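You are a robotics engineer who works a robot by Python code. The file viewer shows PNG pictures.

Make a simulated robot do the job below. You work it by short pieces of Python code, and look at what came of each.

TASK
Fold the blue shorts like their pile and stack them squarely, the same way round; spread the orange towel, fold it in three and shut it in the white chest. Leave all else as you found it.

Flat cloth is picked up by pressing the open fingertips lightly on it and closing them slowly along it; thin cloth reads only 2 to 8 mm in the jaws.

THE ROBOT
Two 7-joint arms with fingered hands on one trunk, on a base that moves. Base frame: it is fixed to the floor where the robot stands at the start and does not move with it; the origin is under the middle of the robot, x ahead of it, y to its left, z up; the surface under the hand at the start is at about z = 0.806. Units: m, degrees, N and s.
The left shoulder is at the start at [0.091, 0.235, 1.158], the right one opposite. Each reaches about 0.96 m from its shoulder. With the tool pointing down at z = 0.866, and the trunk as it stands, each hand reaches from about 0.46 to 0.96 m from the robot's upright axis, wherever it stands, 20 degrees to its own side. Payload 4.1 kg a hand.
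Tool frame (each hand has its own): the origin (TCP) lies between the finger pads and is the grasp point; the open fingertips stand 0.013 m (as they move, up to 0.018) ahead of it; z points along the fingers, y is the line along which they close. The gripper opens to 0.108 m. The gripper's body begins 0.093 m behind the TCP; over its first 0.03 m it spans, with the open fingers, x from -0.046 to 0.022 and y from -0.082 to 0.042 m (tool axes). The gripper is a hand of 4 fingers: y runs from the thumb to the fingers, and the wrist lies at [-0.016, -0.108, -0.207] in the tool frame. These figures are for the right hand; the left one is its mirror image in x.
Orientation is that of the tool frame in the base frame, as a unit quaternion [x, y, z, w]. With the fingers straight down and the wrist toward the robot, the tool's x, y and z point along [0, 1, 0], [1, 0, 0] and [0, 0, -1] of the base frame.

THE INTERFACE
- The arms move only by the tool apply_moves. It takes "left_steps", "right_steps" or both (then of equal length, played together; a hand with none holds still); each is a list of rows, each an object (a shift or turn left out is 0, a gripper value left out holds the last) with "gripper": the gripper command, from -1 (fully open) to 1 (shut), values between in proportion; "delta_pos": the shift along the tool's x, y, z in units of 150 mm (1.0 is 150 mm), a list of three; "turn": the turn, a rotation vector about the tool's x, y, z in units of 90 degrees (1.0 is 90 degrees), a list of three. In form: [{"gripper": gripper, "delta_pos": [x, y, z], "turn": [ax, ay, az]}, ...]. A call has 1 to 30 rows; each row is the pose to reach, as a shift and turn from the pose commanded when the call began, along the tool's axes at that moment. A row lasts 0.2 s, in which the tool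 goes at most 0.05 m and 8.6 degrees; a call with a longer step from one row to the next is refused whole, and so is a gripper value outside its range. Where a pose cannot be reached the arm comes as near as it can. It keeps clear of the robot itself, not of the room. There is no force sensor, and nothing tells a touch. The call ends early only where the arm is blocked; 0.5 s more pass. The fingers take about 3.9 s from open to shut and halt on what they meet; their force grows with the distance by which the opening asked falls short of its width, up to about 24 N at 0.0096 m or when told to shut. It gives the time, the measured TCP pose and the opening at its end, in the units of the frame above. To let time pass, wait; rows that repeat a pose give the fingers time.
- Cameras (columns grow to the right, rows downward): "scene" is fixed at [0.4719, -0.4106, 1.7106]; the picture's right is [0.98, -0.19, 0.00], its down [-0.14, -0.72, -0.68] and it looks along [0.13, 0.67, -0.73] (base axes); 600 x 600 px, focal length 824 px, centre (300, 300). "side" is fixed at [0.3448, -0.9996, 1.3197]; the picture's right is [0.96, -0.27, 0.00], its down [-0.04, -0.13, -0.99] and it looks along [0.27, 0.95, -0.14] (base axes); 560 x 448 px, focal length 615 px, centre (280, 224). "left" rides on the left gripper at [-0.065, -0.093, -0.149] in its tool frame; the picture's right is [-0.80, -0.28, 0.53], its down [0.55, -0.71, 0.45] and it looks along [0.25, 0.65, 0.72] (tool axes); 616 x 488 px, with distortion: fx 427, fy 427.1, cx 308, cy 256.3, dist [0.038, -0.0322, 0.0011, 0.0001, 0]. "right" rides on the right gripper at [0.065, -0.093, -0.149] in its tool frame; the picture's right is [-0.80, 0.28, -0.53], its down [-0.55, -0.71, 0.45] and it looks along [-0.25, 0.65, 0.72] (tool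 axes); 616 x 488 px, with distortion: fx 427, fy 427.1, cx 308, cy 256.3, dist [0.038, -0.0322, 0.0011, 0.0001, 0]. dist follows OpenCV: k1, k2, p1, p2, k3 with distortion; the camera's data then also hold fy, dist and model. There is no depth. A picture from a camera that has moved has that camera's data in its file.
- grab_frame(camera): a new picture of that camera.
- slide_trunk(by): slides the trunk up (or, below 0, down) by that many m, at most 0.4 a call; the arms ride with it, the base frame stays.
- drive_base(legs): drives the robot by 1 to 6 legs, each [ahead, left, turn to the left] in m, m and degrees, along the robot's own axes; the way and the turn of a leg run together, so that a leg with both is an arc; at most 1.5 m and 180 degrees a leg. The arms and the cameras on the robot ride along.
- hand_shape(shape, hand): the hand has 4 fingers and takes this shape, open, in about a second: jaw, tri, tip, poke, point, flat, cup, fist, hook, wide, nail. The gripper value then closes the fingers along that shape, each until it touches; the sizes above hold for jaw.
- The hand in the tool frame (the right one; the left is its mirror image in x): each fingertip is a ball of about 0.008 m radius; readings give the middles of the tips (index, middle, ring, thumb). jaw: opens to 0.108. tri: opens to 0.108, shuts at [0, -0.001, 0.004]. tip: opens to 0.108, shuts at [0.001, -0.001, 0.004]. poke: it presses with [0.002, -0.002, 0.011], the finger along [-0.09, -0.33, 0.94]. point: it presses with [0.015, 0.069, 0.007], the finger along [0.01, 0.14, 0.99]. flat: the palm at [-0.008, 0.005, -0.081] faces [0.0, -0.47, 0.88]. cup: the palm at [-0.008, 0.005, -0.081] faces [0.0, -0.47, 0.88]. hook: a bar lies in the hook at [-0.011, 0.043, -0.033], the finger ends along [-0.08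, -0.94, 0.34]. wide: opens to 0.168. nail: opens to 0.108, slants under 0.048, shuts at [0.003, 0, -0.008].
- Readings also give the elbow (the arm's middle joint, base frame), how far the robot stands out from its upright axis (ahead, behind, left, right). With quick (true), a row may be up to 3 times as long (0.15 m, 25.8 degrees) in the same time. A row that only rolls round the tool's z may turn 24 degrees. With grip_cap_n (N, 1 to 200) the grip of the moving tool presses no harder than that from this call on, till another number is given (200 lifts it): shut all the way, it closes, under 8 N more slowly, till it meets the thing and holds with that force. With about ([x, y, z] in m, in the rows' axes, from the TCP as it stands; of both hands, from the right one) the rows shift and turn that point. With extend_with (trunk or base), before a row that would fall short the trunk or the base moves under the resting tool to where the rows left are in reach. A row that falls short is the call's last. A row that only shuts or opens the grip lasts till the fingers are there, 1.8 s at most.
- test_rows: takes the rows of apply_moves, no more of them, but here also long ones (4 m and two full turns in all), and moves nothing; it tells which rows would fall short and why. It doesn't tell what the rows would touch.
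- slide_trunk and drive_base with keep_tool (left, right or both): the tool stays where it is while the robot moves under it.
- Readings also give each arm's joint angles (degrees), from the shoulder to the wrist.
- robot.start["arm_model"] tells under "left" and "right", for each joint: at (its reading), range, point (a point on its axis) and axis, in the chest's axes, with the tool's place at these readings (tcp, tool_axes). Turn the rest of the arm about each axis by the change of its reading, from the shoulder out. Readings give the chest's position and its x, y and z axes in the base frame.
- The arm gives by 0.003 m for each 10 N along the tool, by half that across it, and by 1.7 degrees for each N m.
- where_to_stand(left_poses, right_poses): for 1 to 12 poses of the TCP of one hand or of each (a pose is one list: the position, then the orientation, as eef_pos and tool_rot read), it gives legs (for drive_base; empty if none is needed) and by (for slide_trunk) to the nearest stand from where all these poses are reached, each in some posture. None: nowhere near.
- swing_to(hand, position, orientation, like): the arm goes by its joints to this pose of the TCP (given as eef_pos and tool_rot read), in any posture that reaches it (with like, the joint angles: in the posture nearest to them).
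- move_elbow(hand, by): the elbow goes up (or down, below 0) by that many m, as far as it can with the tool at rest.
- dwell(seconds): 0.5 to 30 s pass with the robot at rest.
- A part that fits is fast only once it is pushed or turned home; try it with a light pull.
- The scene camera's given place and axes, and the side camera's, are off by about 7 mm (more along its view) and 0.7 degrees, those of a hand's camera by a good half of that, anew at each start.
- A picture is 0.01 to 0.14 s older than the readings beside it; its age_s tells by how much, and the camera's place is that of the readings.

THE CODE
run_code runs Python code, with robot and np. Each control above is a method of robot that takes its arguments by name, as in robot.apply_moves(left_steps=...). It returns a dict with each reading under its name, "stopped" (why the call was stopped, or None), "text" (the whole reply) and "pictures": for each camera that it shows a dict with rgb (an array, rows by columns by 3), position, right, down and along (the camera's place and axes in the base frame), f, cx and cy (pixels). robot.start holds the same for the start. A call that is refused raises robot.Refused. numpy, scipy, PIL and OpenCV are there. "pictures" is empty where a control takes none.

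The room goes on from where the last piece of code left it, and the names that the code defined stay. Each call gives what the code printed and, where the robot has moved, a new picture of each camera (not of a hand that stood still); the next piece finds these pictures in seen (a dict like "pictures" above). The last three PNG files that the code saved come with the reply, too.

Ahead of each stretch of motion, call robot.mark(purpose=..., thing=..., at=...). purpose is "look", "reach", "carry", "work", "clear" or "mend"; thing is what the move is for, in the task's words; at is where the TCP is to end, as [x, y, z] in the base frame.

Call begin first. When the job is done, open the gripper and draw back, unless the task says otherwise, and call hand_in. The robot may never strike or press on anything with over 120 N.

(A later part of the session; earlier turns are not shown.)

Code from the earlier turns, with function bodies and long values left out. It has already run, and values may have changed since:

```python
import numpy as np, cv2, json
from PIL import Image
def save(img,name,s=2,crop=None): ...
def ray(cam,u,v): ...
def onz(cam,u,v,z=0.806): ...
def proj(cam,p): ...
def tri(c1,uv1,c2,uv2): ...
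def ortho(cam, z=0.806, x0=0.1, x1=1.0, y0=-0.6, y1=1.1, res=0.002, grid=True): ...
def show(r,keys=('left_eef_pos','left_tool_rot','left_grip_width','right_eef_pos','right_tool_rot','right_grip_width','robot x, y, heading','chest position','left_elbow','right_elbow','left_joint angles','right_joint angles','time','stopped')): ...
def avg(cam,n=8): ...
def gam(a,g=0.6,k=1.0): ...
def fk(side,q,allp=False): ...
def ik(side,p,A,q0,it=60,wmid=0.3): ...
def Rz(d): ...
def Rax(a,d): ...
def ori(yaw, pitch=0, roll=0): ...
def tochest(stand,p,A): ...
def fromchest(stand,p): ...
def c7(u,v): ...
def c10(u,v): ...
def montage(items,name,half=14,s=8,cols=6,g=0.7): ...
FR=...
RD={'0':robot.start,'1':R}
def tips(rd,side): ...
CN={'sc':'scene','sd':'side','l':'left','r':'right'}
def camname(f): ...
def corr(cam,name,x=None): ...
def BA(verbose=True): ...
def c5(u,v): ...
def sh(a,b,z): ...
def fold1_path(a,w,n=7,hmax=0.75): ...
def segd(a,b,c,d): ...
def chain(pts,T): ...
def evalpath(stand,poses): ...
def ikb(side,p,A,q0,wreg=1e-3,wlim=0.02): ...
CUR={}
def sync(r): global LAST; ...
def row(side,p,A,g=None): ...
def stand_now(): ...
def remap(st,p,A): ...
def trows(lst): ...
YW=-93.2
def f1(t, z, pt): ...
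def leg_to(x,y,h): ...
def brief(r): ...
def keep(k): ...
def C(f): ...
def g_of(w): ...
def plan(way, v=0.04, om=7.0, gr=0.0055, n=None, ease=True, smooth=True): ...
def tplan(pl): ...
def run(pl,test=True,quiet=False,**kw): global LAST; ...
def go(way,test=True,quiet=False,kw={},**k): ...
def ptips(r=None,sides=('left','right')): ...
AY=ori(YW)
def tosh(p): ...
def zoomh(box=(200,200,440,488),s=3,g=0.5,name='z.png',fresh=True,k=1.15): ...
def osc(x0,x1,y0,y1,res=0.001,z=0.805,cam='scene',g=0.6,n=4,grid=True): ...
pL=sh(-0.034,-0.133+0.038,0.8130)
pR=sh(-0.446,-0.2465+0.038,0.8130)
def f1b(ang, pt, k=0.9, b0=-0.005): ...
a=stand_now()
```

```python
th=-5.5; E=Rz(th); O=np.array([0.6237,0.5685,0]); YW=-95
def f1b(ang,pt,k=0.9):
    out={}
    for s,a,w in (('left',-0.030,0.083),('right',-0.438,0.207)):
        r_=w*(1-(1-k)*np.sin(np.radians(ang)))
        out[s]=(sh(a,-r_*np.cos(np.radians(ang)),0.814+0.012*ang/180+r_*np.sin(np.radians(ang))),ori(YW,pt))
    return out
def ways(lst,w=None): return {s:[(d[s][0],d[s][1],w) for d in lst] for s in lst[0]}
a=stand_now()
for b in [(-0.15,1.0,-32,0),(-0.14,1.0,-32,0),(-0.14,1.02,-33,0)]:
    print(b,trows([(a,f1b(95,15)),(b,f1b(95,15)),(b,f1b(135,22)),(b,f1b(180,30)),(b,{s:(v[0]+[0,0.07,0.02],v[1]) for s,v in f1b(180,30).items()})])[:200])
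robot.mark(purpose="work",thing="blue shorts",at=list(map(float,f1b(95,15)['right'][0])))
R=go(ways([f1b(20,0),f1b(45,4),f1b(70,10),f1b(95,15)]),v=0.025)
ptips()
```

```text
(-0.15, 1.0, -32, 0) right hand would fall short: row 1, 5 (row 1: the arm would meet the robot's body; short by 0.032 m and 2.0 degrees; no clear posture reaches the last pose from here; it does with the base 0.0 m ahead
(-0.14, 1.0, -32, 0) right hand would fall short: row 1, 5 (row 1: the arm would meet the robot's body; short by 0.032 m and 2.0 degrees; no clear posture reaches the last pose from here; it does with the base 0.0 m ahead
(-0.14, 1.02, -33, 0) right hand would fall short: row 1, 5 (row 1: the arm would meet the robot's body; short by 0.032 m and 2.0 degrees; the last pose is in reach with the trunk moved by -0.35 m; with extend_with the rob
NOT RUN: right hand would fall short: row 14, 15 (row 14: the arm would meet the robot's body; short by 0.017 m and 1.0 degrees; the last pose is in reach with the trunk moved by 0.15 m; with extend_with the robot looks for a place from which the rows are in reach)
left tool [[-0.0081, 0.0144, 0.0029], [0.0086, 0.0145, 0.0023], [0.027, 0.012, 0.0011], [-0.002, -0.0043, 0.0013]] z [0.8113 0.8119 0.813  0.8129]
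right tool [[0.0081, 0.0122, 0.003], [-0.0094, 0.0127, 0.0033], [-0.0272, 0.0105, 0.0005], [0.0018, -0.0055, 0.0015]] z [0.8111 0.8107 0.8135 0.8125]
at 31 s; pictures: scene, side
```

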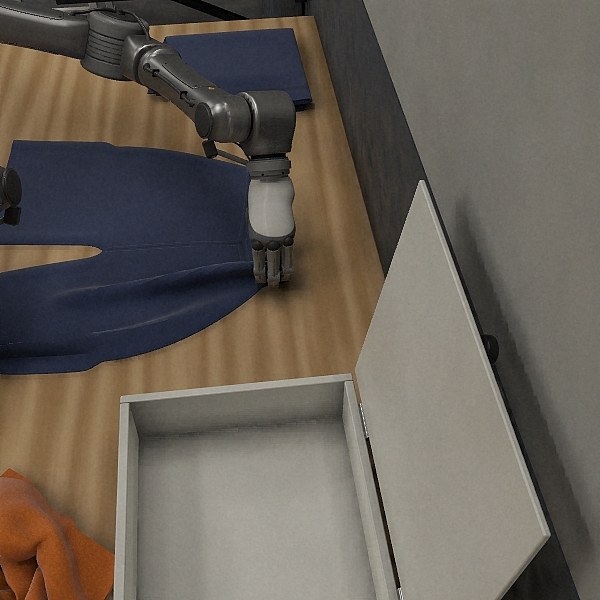

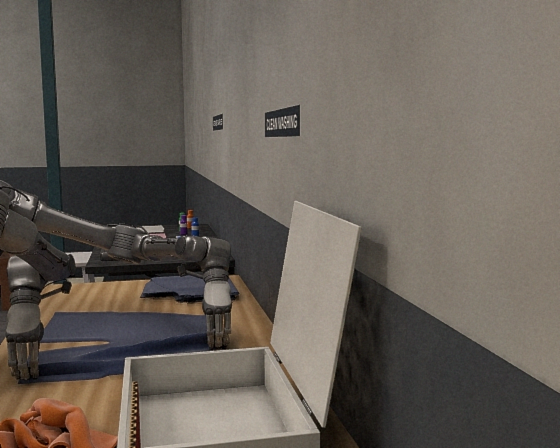

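```python
mid={'left':f1b(82,15)['left'],'right':f1b(78,6)['right']}
for b in [(-0.15,1.0,-32,0),(-0.14,1.0,-32,0),(-0.14,1.03,-33,0),(-0.13,1.05,-33,0)]:
    print(b,trows([(a,mid),(b,mid),(b,f1b(135,22)),(b,f1b(180,30)),(b,{s:(v[0]+[0,0.06,0.02],v[1]) for s,v in f1b(180,30).items()})])[:200])
robot.mark(purpose="work",thing="blue shorts",at=list(map(float,mid['right'][0])))
R=go(ways([f1b(20,0),f1b(40,2),f1b(60,5),mid]),v=0.025)
ptips()
```

```text
(-0.15, 1.0, -32, 0) right hand would fall short: row 5 (row 5: the arm would meet the robot's body; short by 0.029 m and 0.0 degrees; the last pose is in reach with the trunk moved by -0.35 m; with extend_with the robot 
(-0.14, 1.0, -32, 0) right hand would fall short: row 5 (row 5: the arm would meet the robot's body; short by 0.028 m and 0.0 degrees; the last pose is in reach with the trunk moved by -0.35 m; with extend_with the robot 
(-0.14, 1.03, -33, 0) right hand would fall short: row 5 (row 5: the arm would meet the robot's body; short by 0.005 m and 0.0 degrees; another posture of the arm reaches the last pose; with extend_with the robot looks for
(-0.13, 1.05, -33, 0) left hand would fall short: row 2 (row 2: the arm is stretched; short by 0.005 m and 0.0 degrees; another posture of the arm reaches the last pose; with extend_with the robot looks for a place from wh
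rows 13
left [0.5911, 0.5614, 0.8948] w 0.0065 cmd-meas [ 0.0017 -0.0004 -0.0013] q [43.0, 56.8, -27.2, 90.1, 98.7, -62.7, -37.7] elb [0.379, 0.962, 1.023]
right [0.183, 0.5721, 1.0017] w 0.0073 cmd-meas [ 0.001  -0.0003  0.0002] q [129.2, 8.3, -95.8, 100.1, -66.3, 98.8, -12.0] elb [0.117, 0.426, 1.374]
base [-0.1662, 0.6892, -32.4] chest z 1.1426 t 34.4 stopped None
["left joints allow a turn about the tool's z of: [140.0, -190.0]", "right joints allow a turn about the tool's z of: [260.0, -150.0]"]
left tool [[-0.009, 0.0135, 0.0035], [0.0104, 0.0129, 0.0044], [0.0274, 0.0074, 0.0014], [-0.0013, -0.0052, 0.0022]] z [0.8949 0.8938 0.8953 0.8913]
right tool [[0.0083, 0.0109, 0.0038], [-0.0093, 0.0114, 0.0037], [-0.0266, 0.0068, 0.0009], [0.0018, -0.0055, 0.0015]] z [0.9991 0.9992 1.0016 0.9996]
at 34 s; pictures: scene, right, left, side
```

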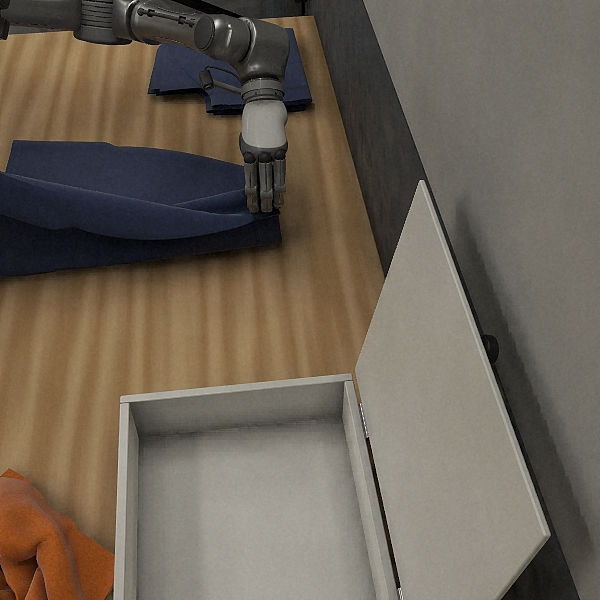

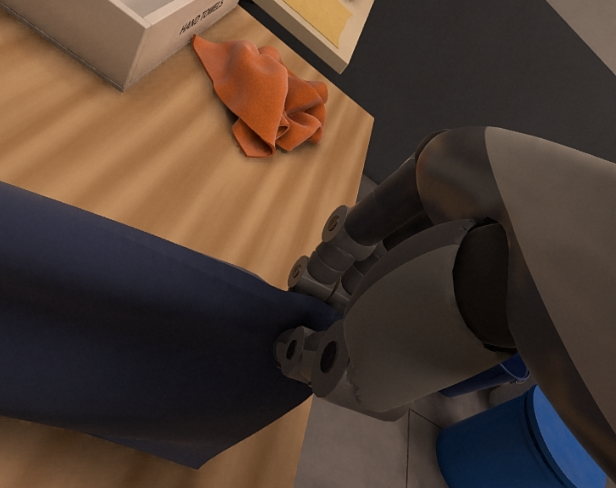

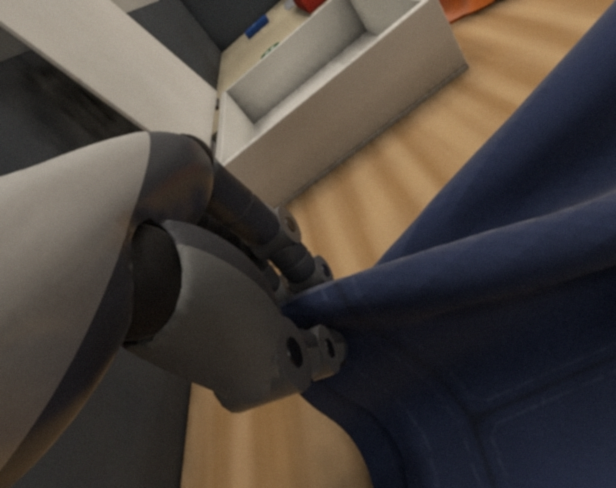

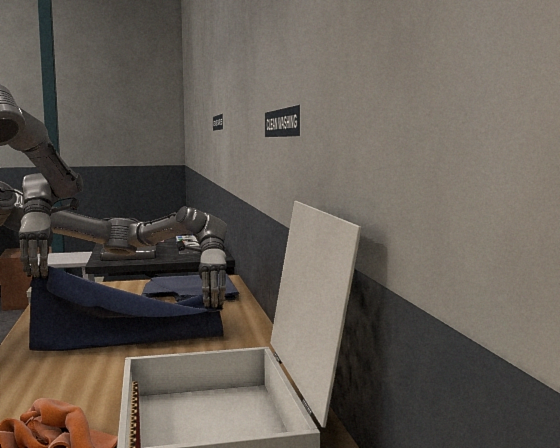

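```python
keep(5)
robot.mark(purpose="work",thing="blue shorts",at=list(map(float,CUR['right'][0])))
R=robot.drive_base(legs=[leg_to(-0.14,1.03,-33)],keep_tool='both'); brief(R); sync(R); ptips()
```

```text
left [0.5926, 0.5579, 0.8941] w 0.0065 cmd-meas [ 0.0002  0.0031 -0.0006] q [77.4, 14.4, -37.8, 31.8, 88.5, -56.1, -47.1] elb [0.372, 0.957, 1.092]
right [0.1819, 0.5706, 1.0019] w 0.0075 cmd-meas [ 0.0021  0.0012 -0.    ] q [120.5, 52.8, -113.0, 117.0, -93.9, 92.1, -38.2] elb [-0.024, 0.511, 1.383]
base [-0.137, 1.0302, -33.0] chest z 1.143 t 42.5 stopped None
left tool [[-0.009, 0.0135, 0.0035], [0.0104, 0.0129, 0.0044], [0.0274, 0.0074, 0.0014], [-0.0013, -0.0052, 0.0022]] z [0.8942 0.8932 0.8947 0.8906]
right tool [[0.0083, 0.0109, 0.0038], [-0.0093, 0.0114, 0.0037], [-0.0266, 0.0068, 0.0009], [0.0018, -0.0055, 0.0015]] z [0.9993 0.9994 1.0017 0.9998]
at 42 s; pictures: scene, left, side
```

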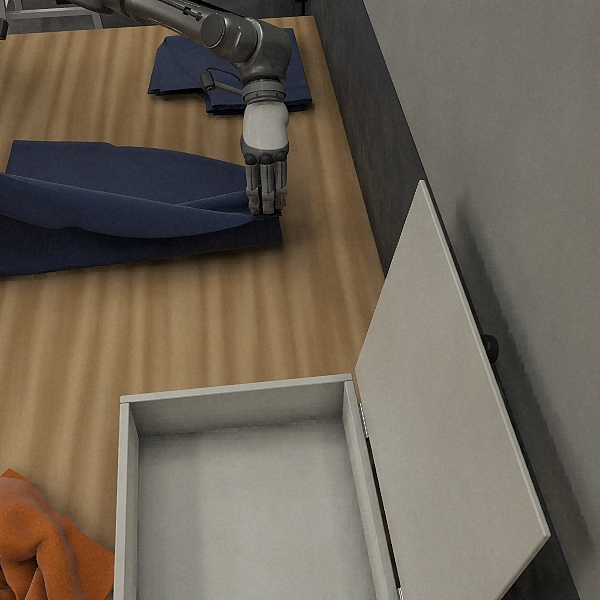

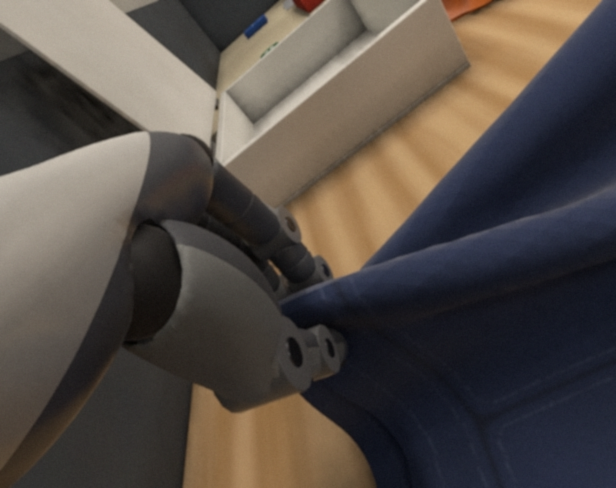

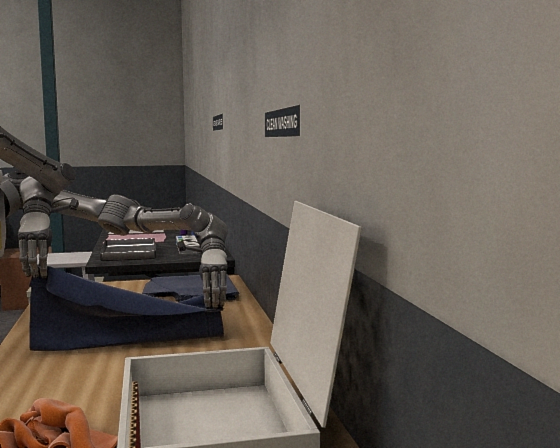

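```python
def f1c(ang,pt,k=0.92):
    out={}
    for s,a,w in (('left',-0.030,0.092),('right',-0.438,0.208)):
        r_=w*(1-(1-k)*np.sin(np.radians(ang)))
        out[s]=(sh(a,-r_*np.cos(np.radians(ang)),0.812+0.020*ang/180+r_*np.sin(np.radians(ang))*(1 if ang>120 or s=='right' else 0.9)),ori(YW,pt))
    return out
robot.mark(purpose="work",thing="blue shorts",at=list(map(float,f1c(180,30)['right'][0])))
R=go(ways([f1c(105,18),f1c(130,24),f1c(155,30),f1c(180,32)]),v=0.025)
ptips()
```

```text
rows 15
left [0.6005, 0.6663, 0.8323] w 0.0067 cmd-meas [ 0.0022 -0.0033 -0.0003] q [51.1, 28.2, -27.6, 64.0, 94.9, -49.3, -53.0] elb [0.39, 1.113, 0.962]
right [0.2082, 0.8182, 0.8318] w 0.0053 cmd-meas [-0.0005 -0.0007  0.0002] q [104.7, -8.4, -112.3, 89.1, -87.3, 114.9, -4.0] elb [0.196, 0.782, 1.182]
base [-0.137, 1.0302, -33.0] chest z 1.1429 t 46.8 stopped None
["left joints allow a turn about the tool's z of: [20.0, -70.0]", "right joints allow a turn about the tool's z of: [190.0, -150.0]"]
left tool [[-0.009, 0.0131, 0.0052], [0.0104, 0.0129, 0.0044], [0.0274, 0.0074, 0.0014], [-0.0018, -0.0052, 0.0014]] z [0.8348 0.8354 0.835  0.8284]
right tool [[0.0083, 0.0109, 0.0038], [-0.0097, 0.0114, 0.0045], [-0.0268, 0.0058, 0.0005], [0.0019, -0.0045, 0.002]] z [0.8343 0.834  0.8345 0.8277]
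at 47 s; pictures: scene, right, left, side
```

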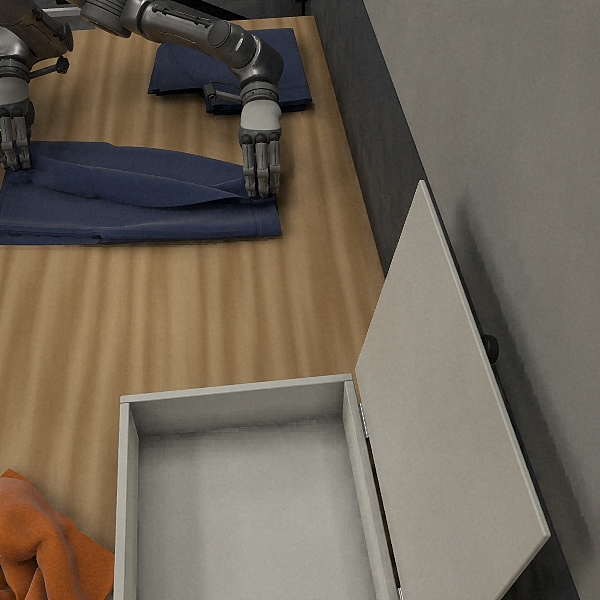

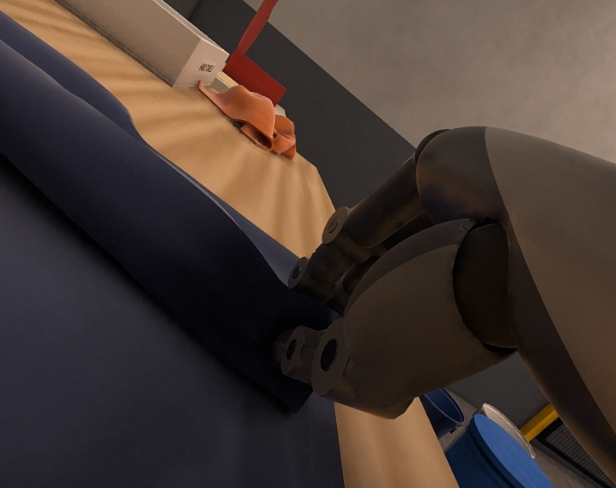

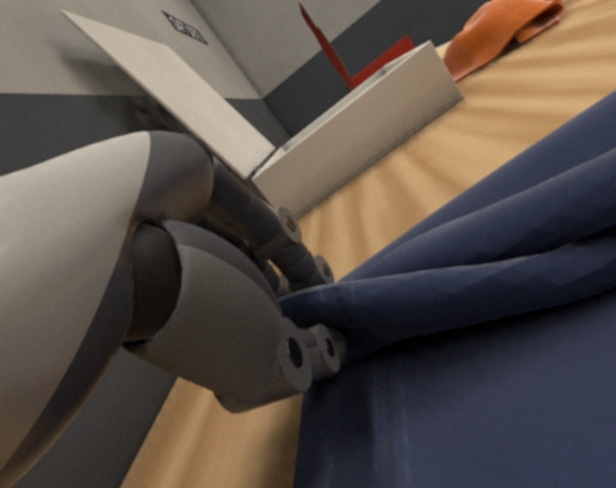

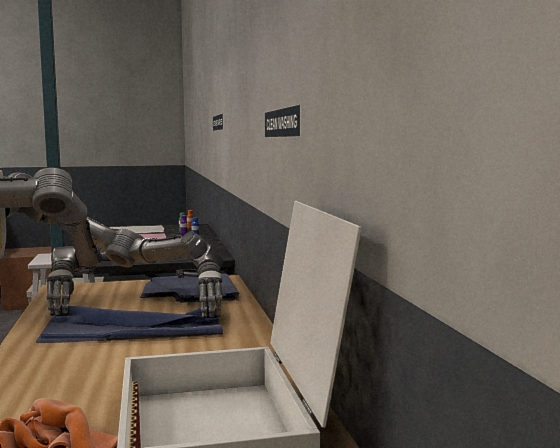

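```python
keep(6)
save(gam(avg('scene',6)['rgb'],0.5,1.2),'a.png',4.5,(0,110,300,270))
save(gam(avg('side',6)['rgb'],0.5,1.2),'s.png',6,(20,270,250,360))
Image.fromarray(osc(0.13,0.7,0.5,1.0,0.0006,z=0.815,g=0.5)).save('b.png')
```

```text
at 47 s; pictures: a.png, s.png, b.png
```

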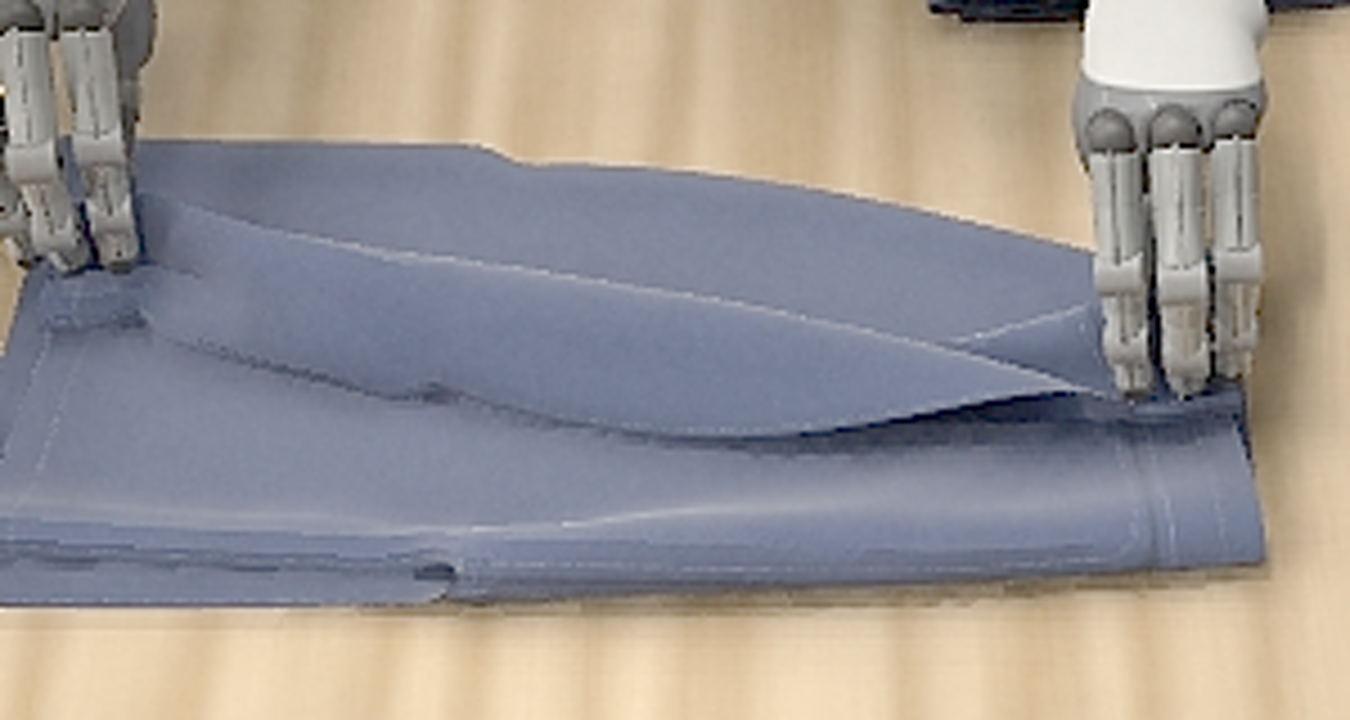

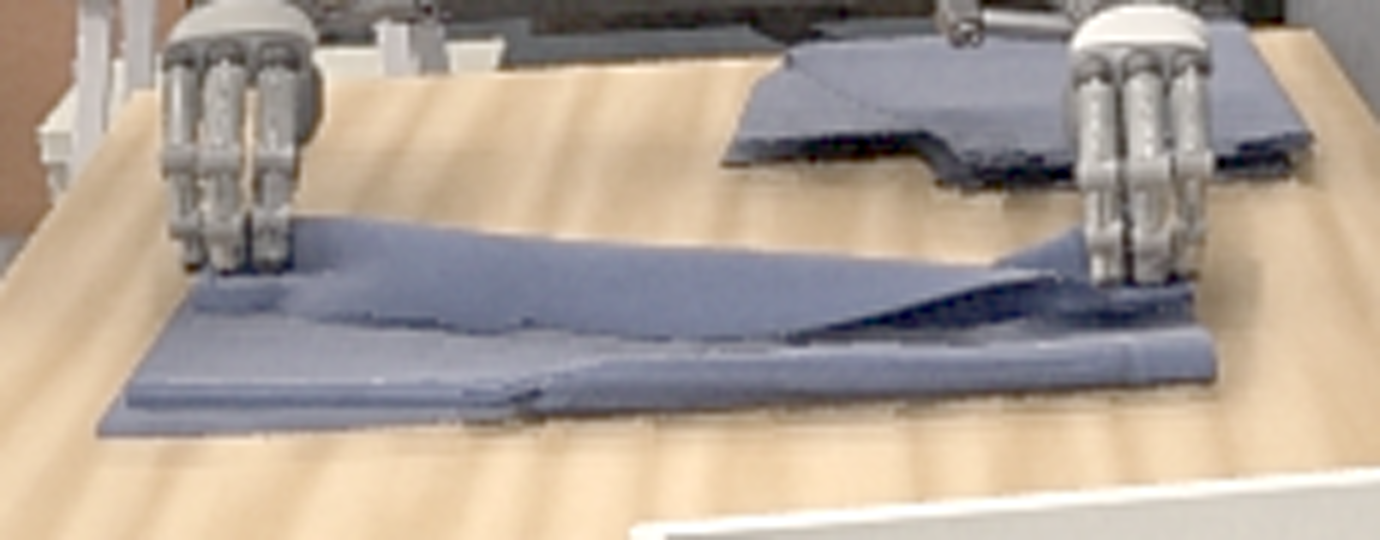

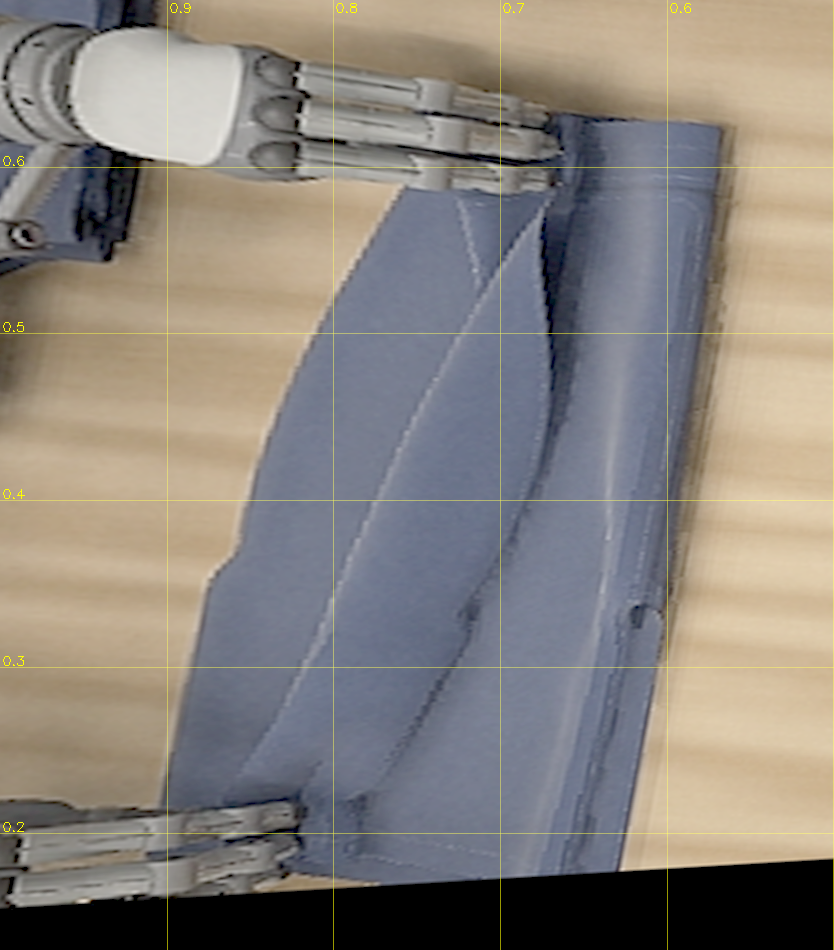

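```python
pL=sh(-0.030,0.092,0.862); pR=sh(-0.438,0.205,0.862)
robot.mark(purpose="clear",thing="blue shorts",at=list(map(float,pR)))
R=go({'left':[(sh(-0.030,0.092,0.836),ori(YW,22),0.04),(pL,ori(YW,5),0.085)],'right':[(sh(-0.438,0.205,0.836),ori(YW,22),0.04),(pR,ori(YW,5),0.085)]},gr=0.0052)
ptips()
save(gam(avg('scene',6)['rgb'],0.5,1.2),'a.png',4.5,(0,110,300,270))
```

```text
rows 18
left [0.6009, 0.666, 0.8626] w 0.0714 cmd-meas [ 0.0018 -0.003  -0.0006] q [65.7, 28.7, -42.9, 60.2, 81.7, -62.6, -31.2] elb [0.413, 1.064, 1.043]
right [0.2079, 0.8153, 0.8619] w 0.077 cmd-meas [-0.0005 -0.0008  0.0001] q [107.3, 11.0, -103.0, 105.4, -88.5, 97.4, -6.1] elb [0.171, 0.674, 1.25]
base [-0.137, 1.0302, -33.0] chest z 1.1434 t 50.9 stopped None
["left joints allow a turn about the tool's z of: [20.0, -110.0]", "right joints allow a turn about the tool's z of: [220.0, -220.0]"]
left tool [[-0.0084, 0.0431, 0.0034], [0.0102, 0.0437, 0.0043], [0.0274, 0.0447, 0.0004], [0.0054, -0.0427, 0.0027]] z [0.8632 0.8623 0.8663 0.856 ]
right tool [[0.0089, 0.0462, 0.0042], [-0.0098, 0.0463, 0.0034], [-0.0272, 0.047, 0.0004], [-0.0049, -0.0466, 0.0031]] z [0.862  0.8627 0.8657 0.8545]
at 51 s; pictures: scene, right, left, side, a.png
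```

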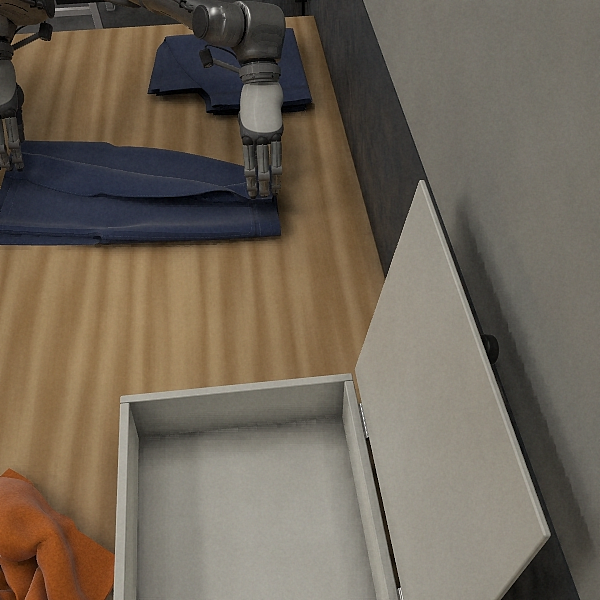

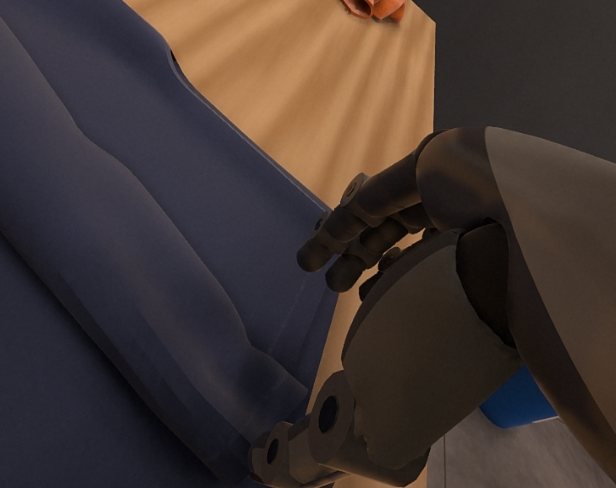

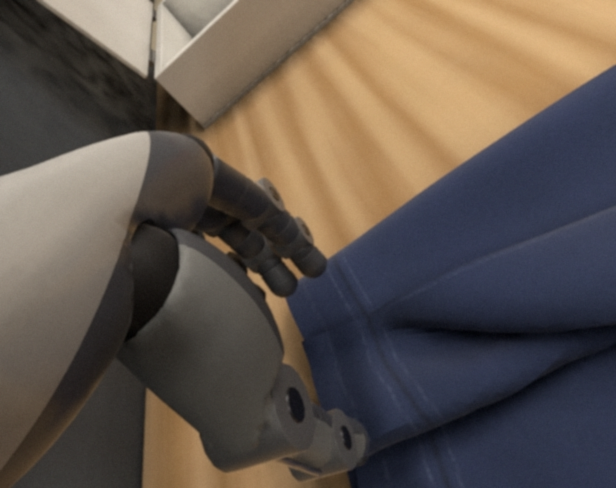

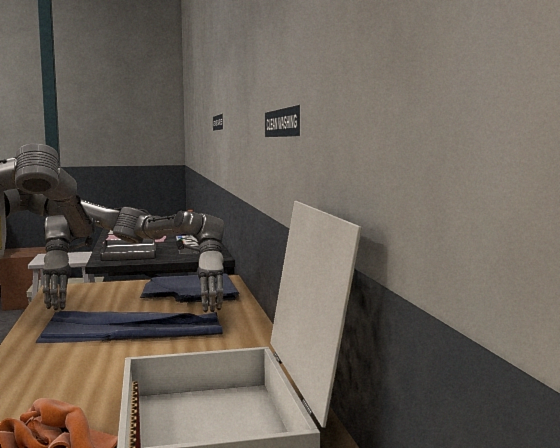

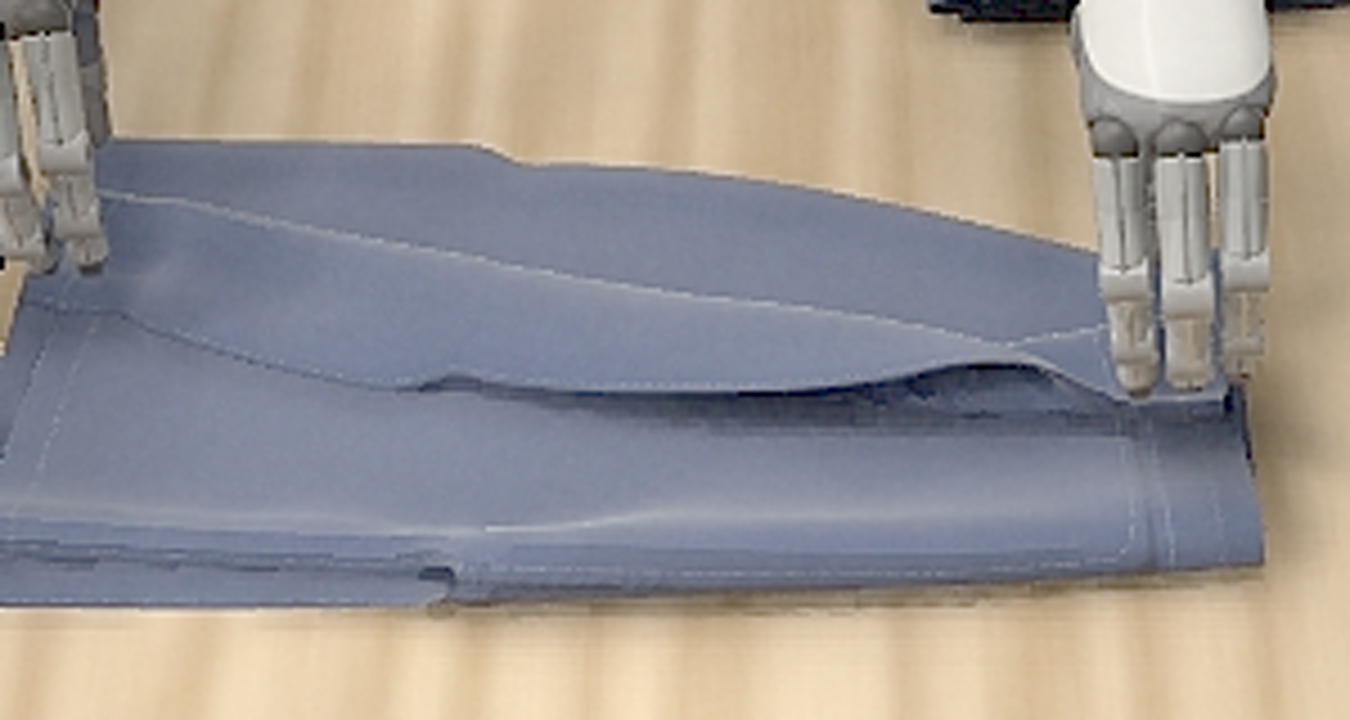

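```python
def snap(k,cams=('scene','side','left','right'),n=5):
    for pre,c in CN.items():
        if c in cams: FR[pre+str(k)]=avg(c,n)
    RD[str(k)]=LAST
snap(7)
def epi(f1_,uv,f2_,zs,im,s,off,col=(255,0,0),lab=''):
    for z in zs:
        p=onz(C(f1_),*uv,z); q=(proj(C(f2_),p)[0][0]-off+0.5)*s
        cv2.circle(im,tuple(np.round(q).astype(int)),2,col,-1)
    cv2.putText(im,lab,tuple(np.round(q).astype(int)),0,0.5,col,1)
def crop(f,box,s,g=0.5,k=1.2):
    a=FR[f]['rgb'][box[1]:box[3],box[0]:box[2]]
    return cv2.resize(gam(a,g,k),None,fx=s,fy=s,interpolation=cv2.INTER_CUBIC).copy()
pts=[(1000,362),(850,385),(700,392),(455,378),(380,390),(250,362),(120,315),(1225,400)]
pts=[((u+.5)/4.5-.5,110+(v+.5)/4.5-.5) for u,v in pts]
zs=[0.81,0.82,0.83,0.84,0.85]
im=crop('sd7',(30,295,240,350),6.5); iml=crop('l7',(280,150,616,488),2); imr=crop('r7',(0,0,340,488),1.385)
for i,uv in enumerate(pts):
    epi('sc7',uv,'sd7',zs,im,6.5,np.array([30,295]),lab=str(i)); epi('sc7',uv,'l7',zs,iml,2,np.array([280,150]),lab=str(i)); epi('sc7',uv,'r7',zs,imr,1.385,np.array([0,0]),lab=str(i))
    print(i,onz(C('sc7'),*uv,0.82),onz(C('sc7'),*uv,0.84))
Image.fromarray(im).save('s.png'); Image.fromarray(np.hstack([iml,imr[:676]])).save('a.png')
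```

```text
0 [0.5439 0.6912 0.82  ] [0.5424 0.6666 0.84  ]
1 [0.4868 0.6883 0.82  ] [0.4865 0.6638 0.84  ]
2 [0.431  0.6948 0.82  ] [0.432  0.6702 0.84  ]
3 [0.3407 0.7204 0.82  ] [0.3437 0.6952 0.84  ]
4 [0.3128 0.7186 0.82  ] [0.3165 0.6934 0.84  ]
5 [0.2645 0.7446 0.82  ] [0.2692 0.7188 0.84  ]
6 [0.2149 0.7828 0.82  ] [0.2207 0.7562 0.84  ]
7 [0.624  0.6532 0.82  ] [0.6207 0.6295 0.84  ]
at 51 s; pictures: s.png, a.png
```

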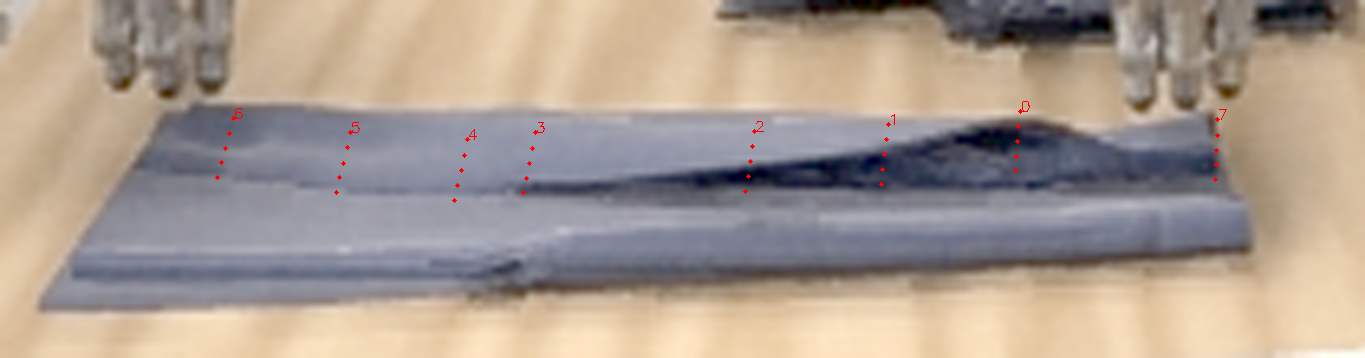

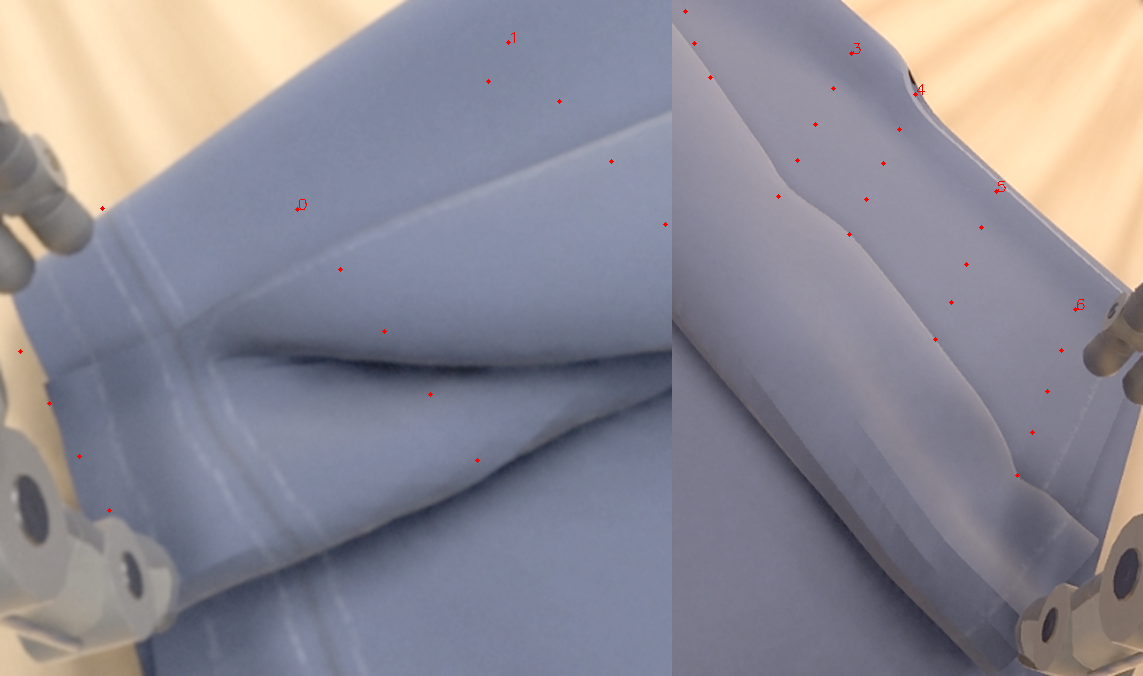

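```python
def attip(tip,A,w,which='f'):
    # TCP position for a wanted finger (or thumb) tip centre
    y=(w/2+0.0078); t=np.array([0,y,0.004]) if which=='f' else np.array([0,-y,0.003])
    return np.array(tip,float)-A@t
def tipway(tip,yaw,pt,w,which='f'):
    A=ori(yaw,pt); return (attip(tip,A,w,which),A,w)
yw=-105
wl=[tipway([0.475,0.645,0.855],yw,-15,0.09),tipway([0.472,0.655,0.8215],yw,-25,0.09),tipway([0.476,0.685,0.820],yw,-25,0.09),
    tipway([0.482,0.715,0.836],yw,-22,0.09),tipway([0.490,0.755,0.848],yw,-15,0.09),tipway([0.500,0.80,0.842],yw,-10,0.09),tipway([0.506,0.83,0.842],yw,-10,0.09)]
pl=plan({'left':wl[:3]},v=0.02); print(tplan(plan({'left':wl},v=0.02)))
robot.mark(purpose="mend",thing="blue shorts",at=list(map(float,wl[-1][0])))
R=run(pl); ptips(sides=('left',))
save(gam(avg('scene',4)['rgb'],0.5,1.2),'a.png',4.5,(0,110,300,270))
```

```text
every row is in reach
rows 11
left [0.486, 0.732, 0.8463] w 0.0916 cmd-meas [ 0.0019 -0.0024 -0.0004] q [67.7, 31.8, -57.6, 83.5, 75.4, -84.9, -12.3] elb [0.42, 1.074, 1.055]
right [0.2079, 0.8149, 0.8618] w 0.0852 cmd-meas [-0.0005 -0.0004  0.0002] q [107.3, 11.0, -103.0, 105.4, -88.4, 97.4, -6.2] elb [0.171, 0.674, 1.249]
base [-0.137, 1.0302, -33.0] chest z 1.1427 t 53.7 stopped None
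["left joints allow a turn about the tool's z of: [50.0, -140.0]"]
left tool [[-0.0097, 0.0516, 0.004], [0.0092, 0.0516, 0.0043], [0.0274, 0.053, 0.0007], [0.0058, -0.0525, 0.0029]] z [0.8213 0.8209 0.8236 0.8655]
at 54 s; pictures: scene, left, side, a.png
```

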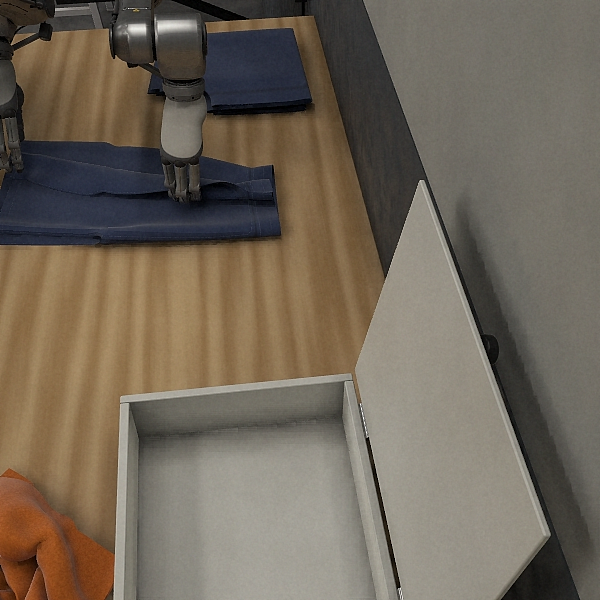

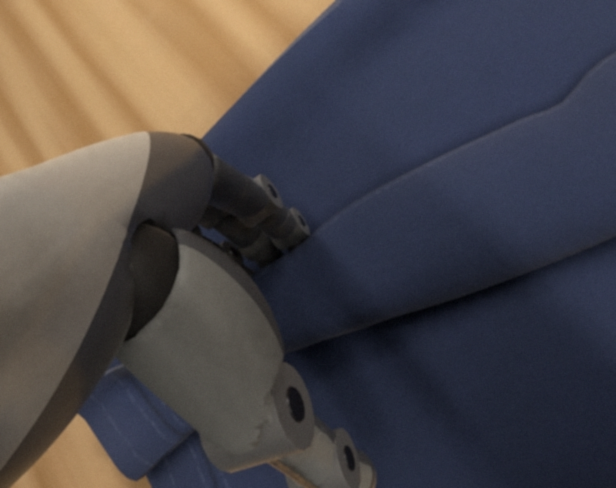

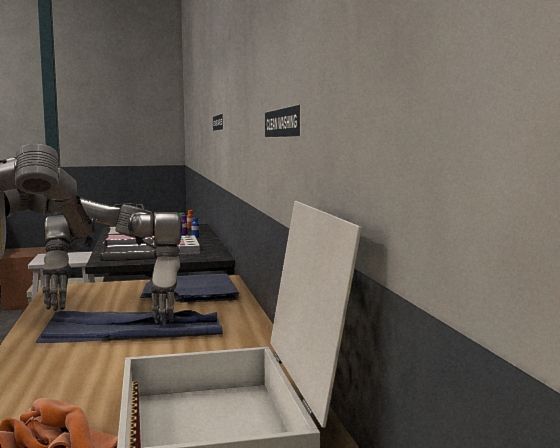

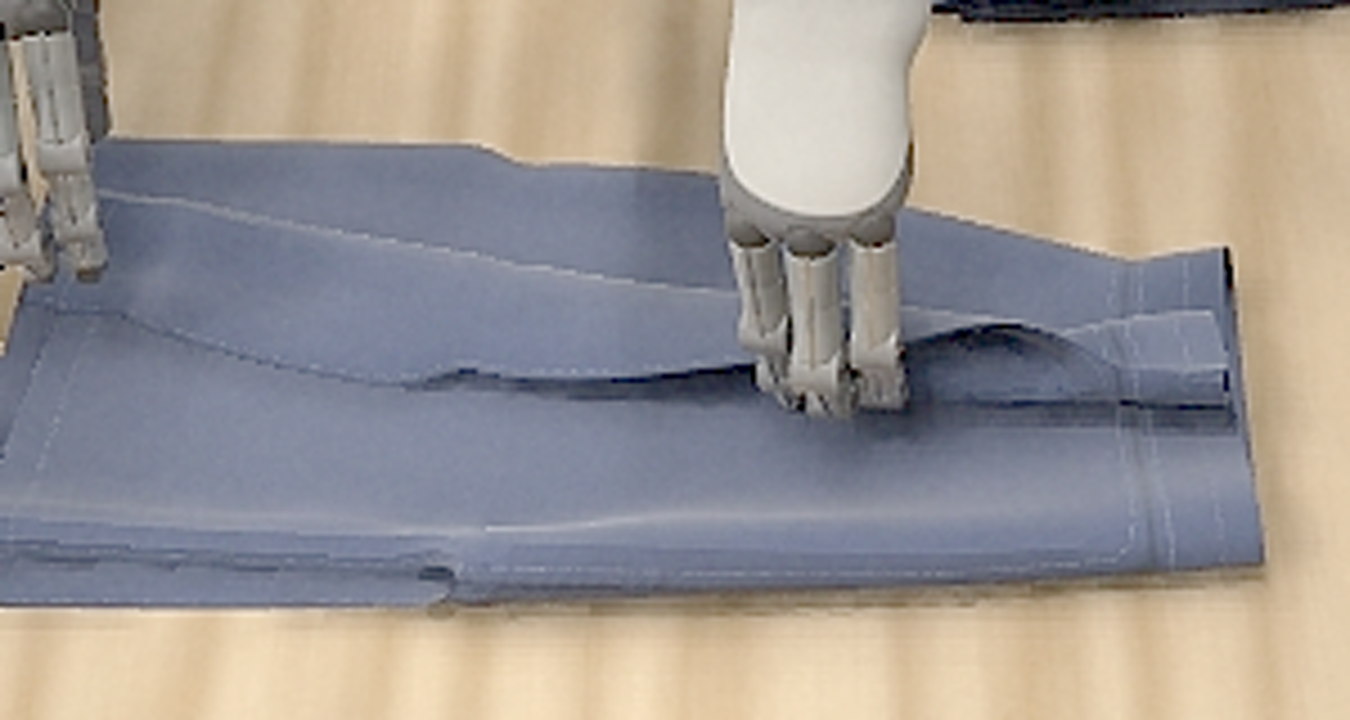

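```python
wl=[tipway([0.480,0.705,0.830],yw,-25,0.09),tipway([0.487,0.74,0.850],yw,-22,0.09),tipway([0.496,0.785,0.850],yw,-17,0.09),tipway([0.503,0.83,0.842],yw,-12,0.09)]
robot.mark(purpose="mend",thing="blue shorts",at=list(map(float,wl[-1][0])))
R=go({'left':wl},v=0.018)
save(gam(avg('scene',4)['rgb'],0.5,1.2),'a.png',4.5,(0,110,300,270))
```

```text
rows 11
left [0.5139, 0.8823, 0.8572] w 0.0916 cmd-meas [ 0.0023 -0.0032 -0.0003] q [51.0, 54.9, -44.3, 105.4, 83.0, -76.8, -19.5] elb [0.423, 1.26, 1.041]
right [0.2078, 0.8151, 0.8618] w 0.0852 cmd-meas [-0.0004 -0.0006  0.0002] q [107.3, 11.1, -103.0, 105.5, -88.5, 97.4, -6.2] elb [0.17, 0.673, 1.25]
base [-0.137, 1.0302, -33.0] chest z 1.1427 t 56.3 stopped None
["left joints allow a turn about the tool's z of: [160.0, -170.0]"]
at 56 s; pictures: scene, left, side, a.png
```

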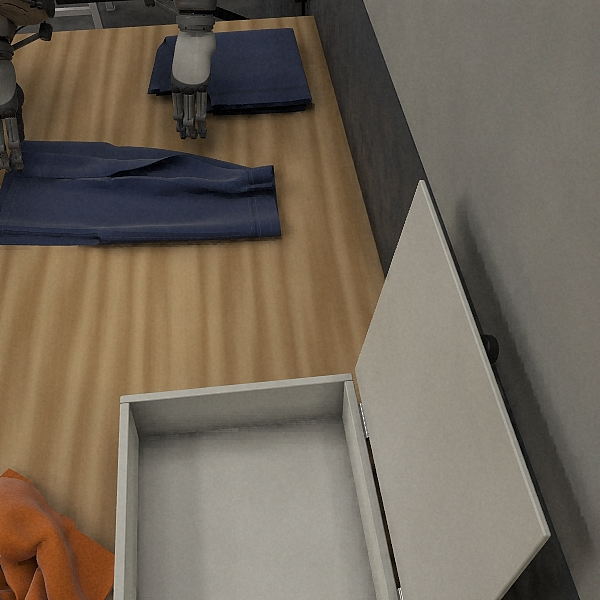

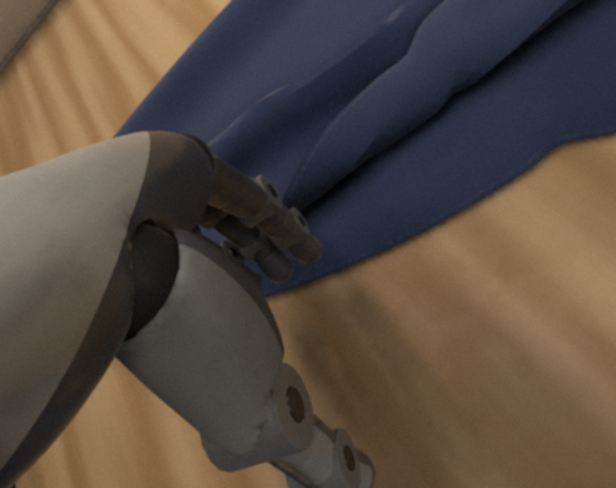

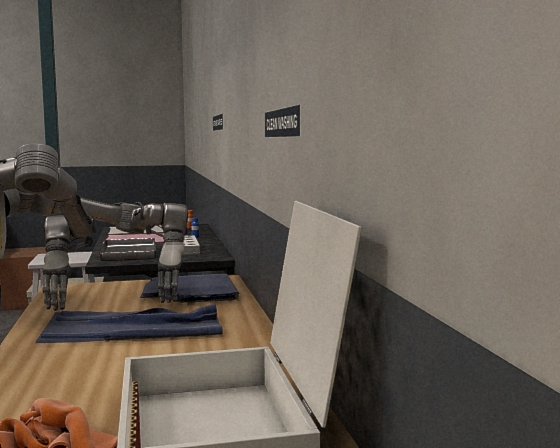

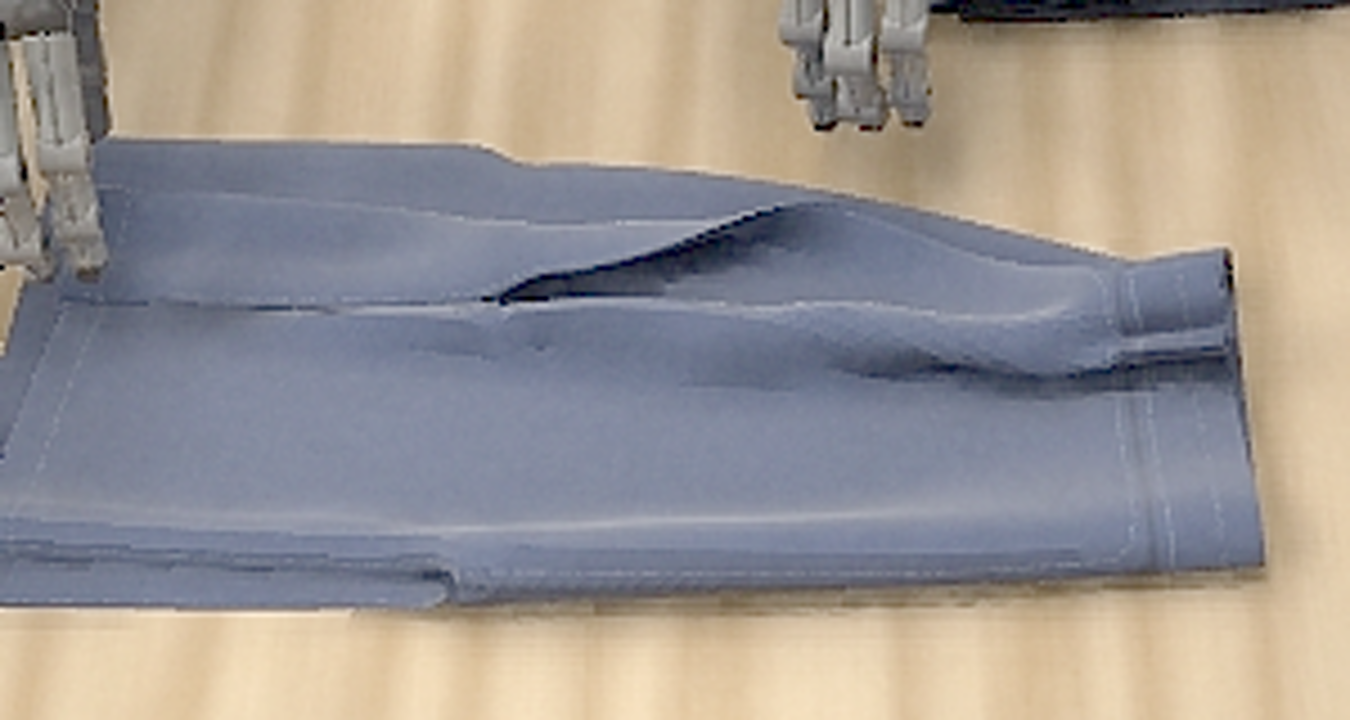

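```python
snap(8)
def study(k,pts,boxes=None):
    zs=[0.81,0.82,0.83,0.84,0.85]; k=str(k)
    im=crop('sd'+k,(30,295,240,350),6.5); iml=crop('l'+k,(0,0,616,488),1.2); imr=crop('r'+k,(0,0,616,488),1.2)
    for i,uv in enumerate(pts):
        epi('sc'+k,uv,'sd'+k,zs,im,6.5,np.array([30,295]),lab=str(i)); epi('sc'+k,uv,'l'+k,zs,iml,1.2,np.array([0,0]),lab=str(i)); epi('sc'+k,uv,'r'+k,zs,imr,1.2,np.array([0,0]),lab=str(i))
        print(i,onz(C('sc'+k),*uv,0.81),onz(C('sc'+k),*uv,0.83))
    Image.fromarray(im).save('s.png'); Image.fromarray(np.hstack([iml,imr])).save('a.png')
def c45(l): return [((u+.5)/4.5-.5,110+(v+.5)/4.5-.5) for u,v in l]
study(8,c45([(810,203),(700,235),(600,270),(500,298),(330,310),(100,305),(650,300),(950,320),(1180,335)]))
```

```text
0 [0.4818 0.8172 0.81  ] [0.4816 0.7901 0.83  ]
1 [0.437  0.8045 0.81  ] [0.4378 0.7777 0.83  ]
2 [0.3968 0.7894 0.81  ] [0.3985 0.7629 0.83  ]
3 [0.3576 0.779  0.81  ] [0.3602 0.7528 0.83  ]
4 [0.2923 0.7839 0.81  ] [0.2963 0.7576 0.83  ]
5 [0.2041 0.8039 0.81  ] [0.2101 0.7771 0.83  ]
6 [0.4151 0.7668 0.81  ] [0.4164 0.7408 0.83  ]
7 [0.5287 0.7325 0.81  ] [0.5275 0.7073 0.83  ]
8 [0.6149 0.7067 0.81  ] [0.6118 0.682  0.83  ]
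at 56 s; pictures: s.png, a.png
```

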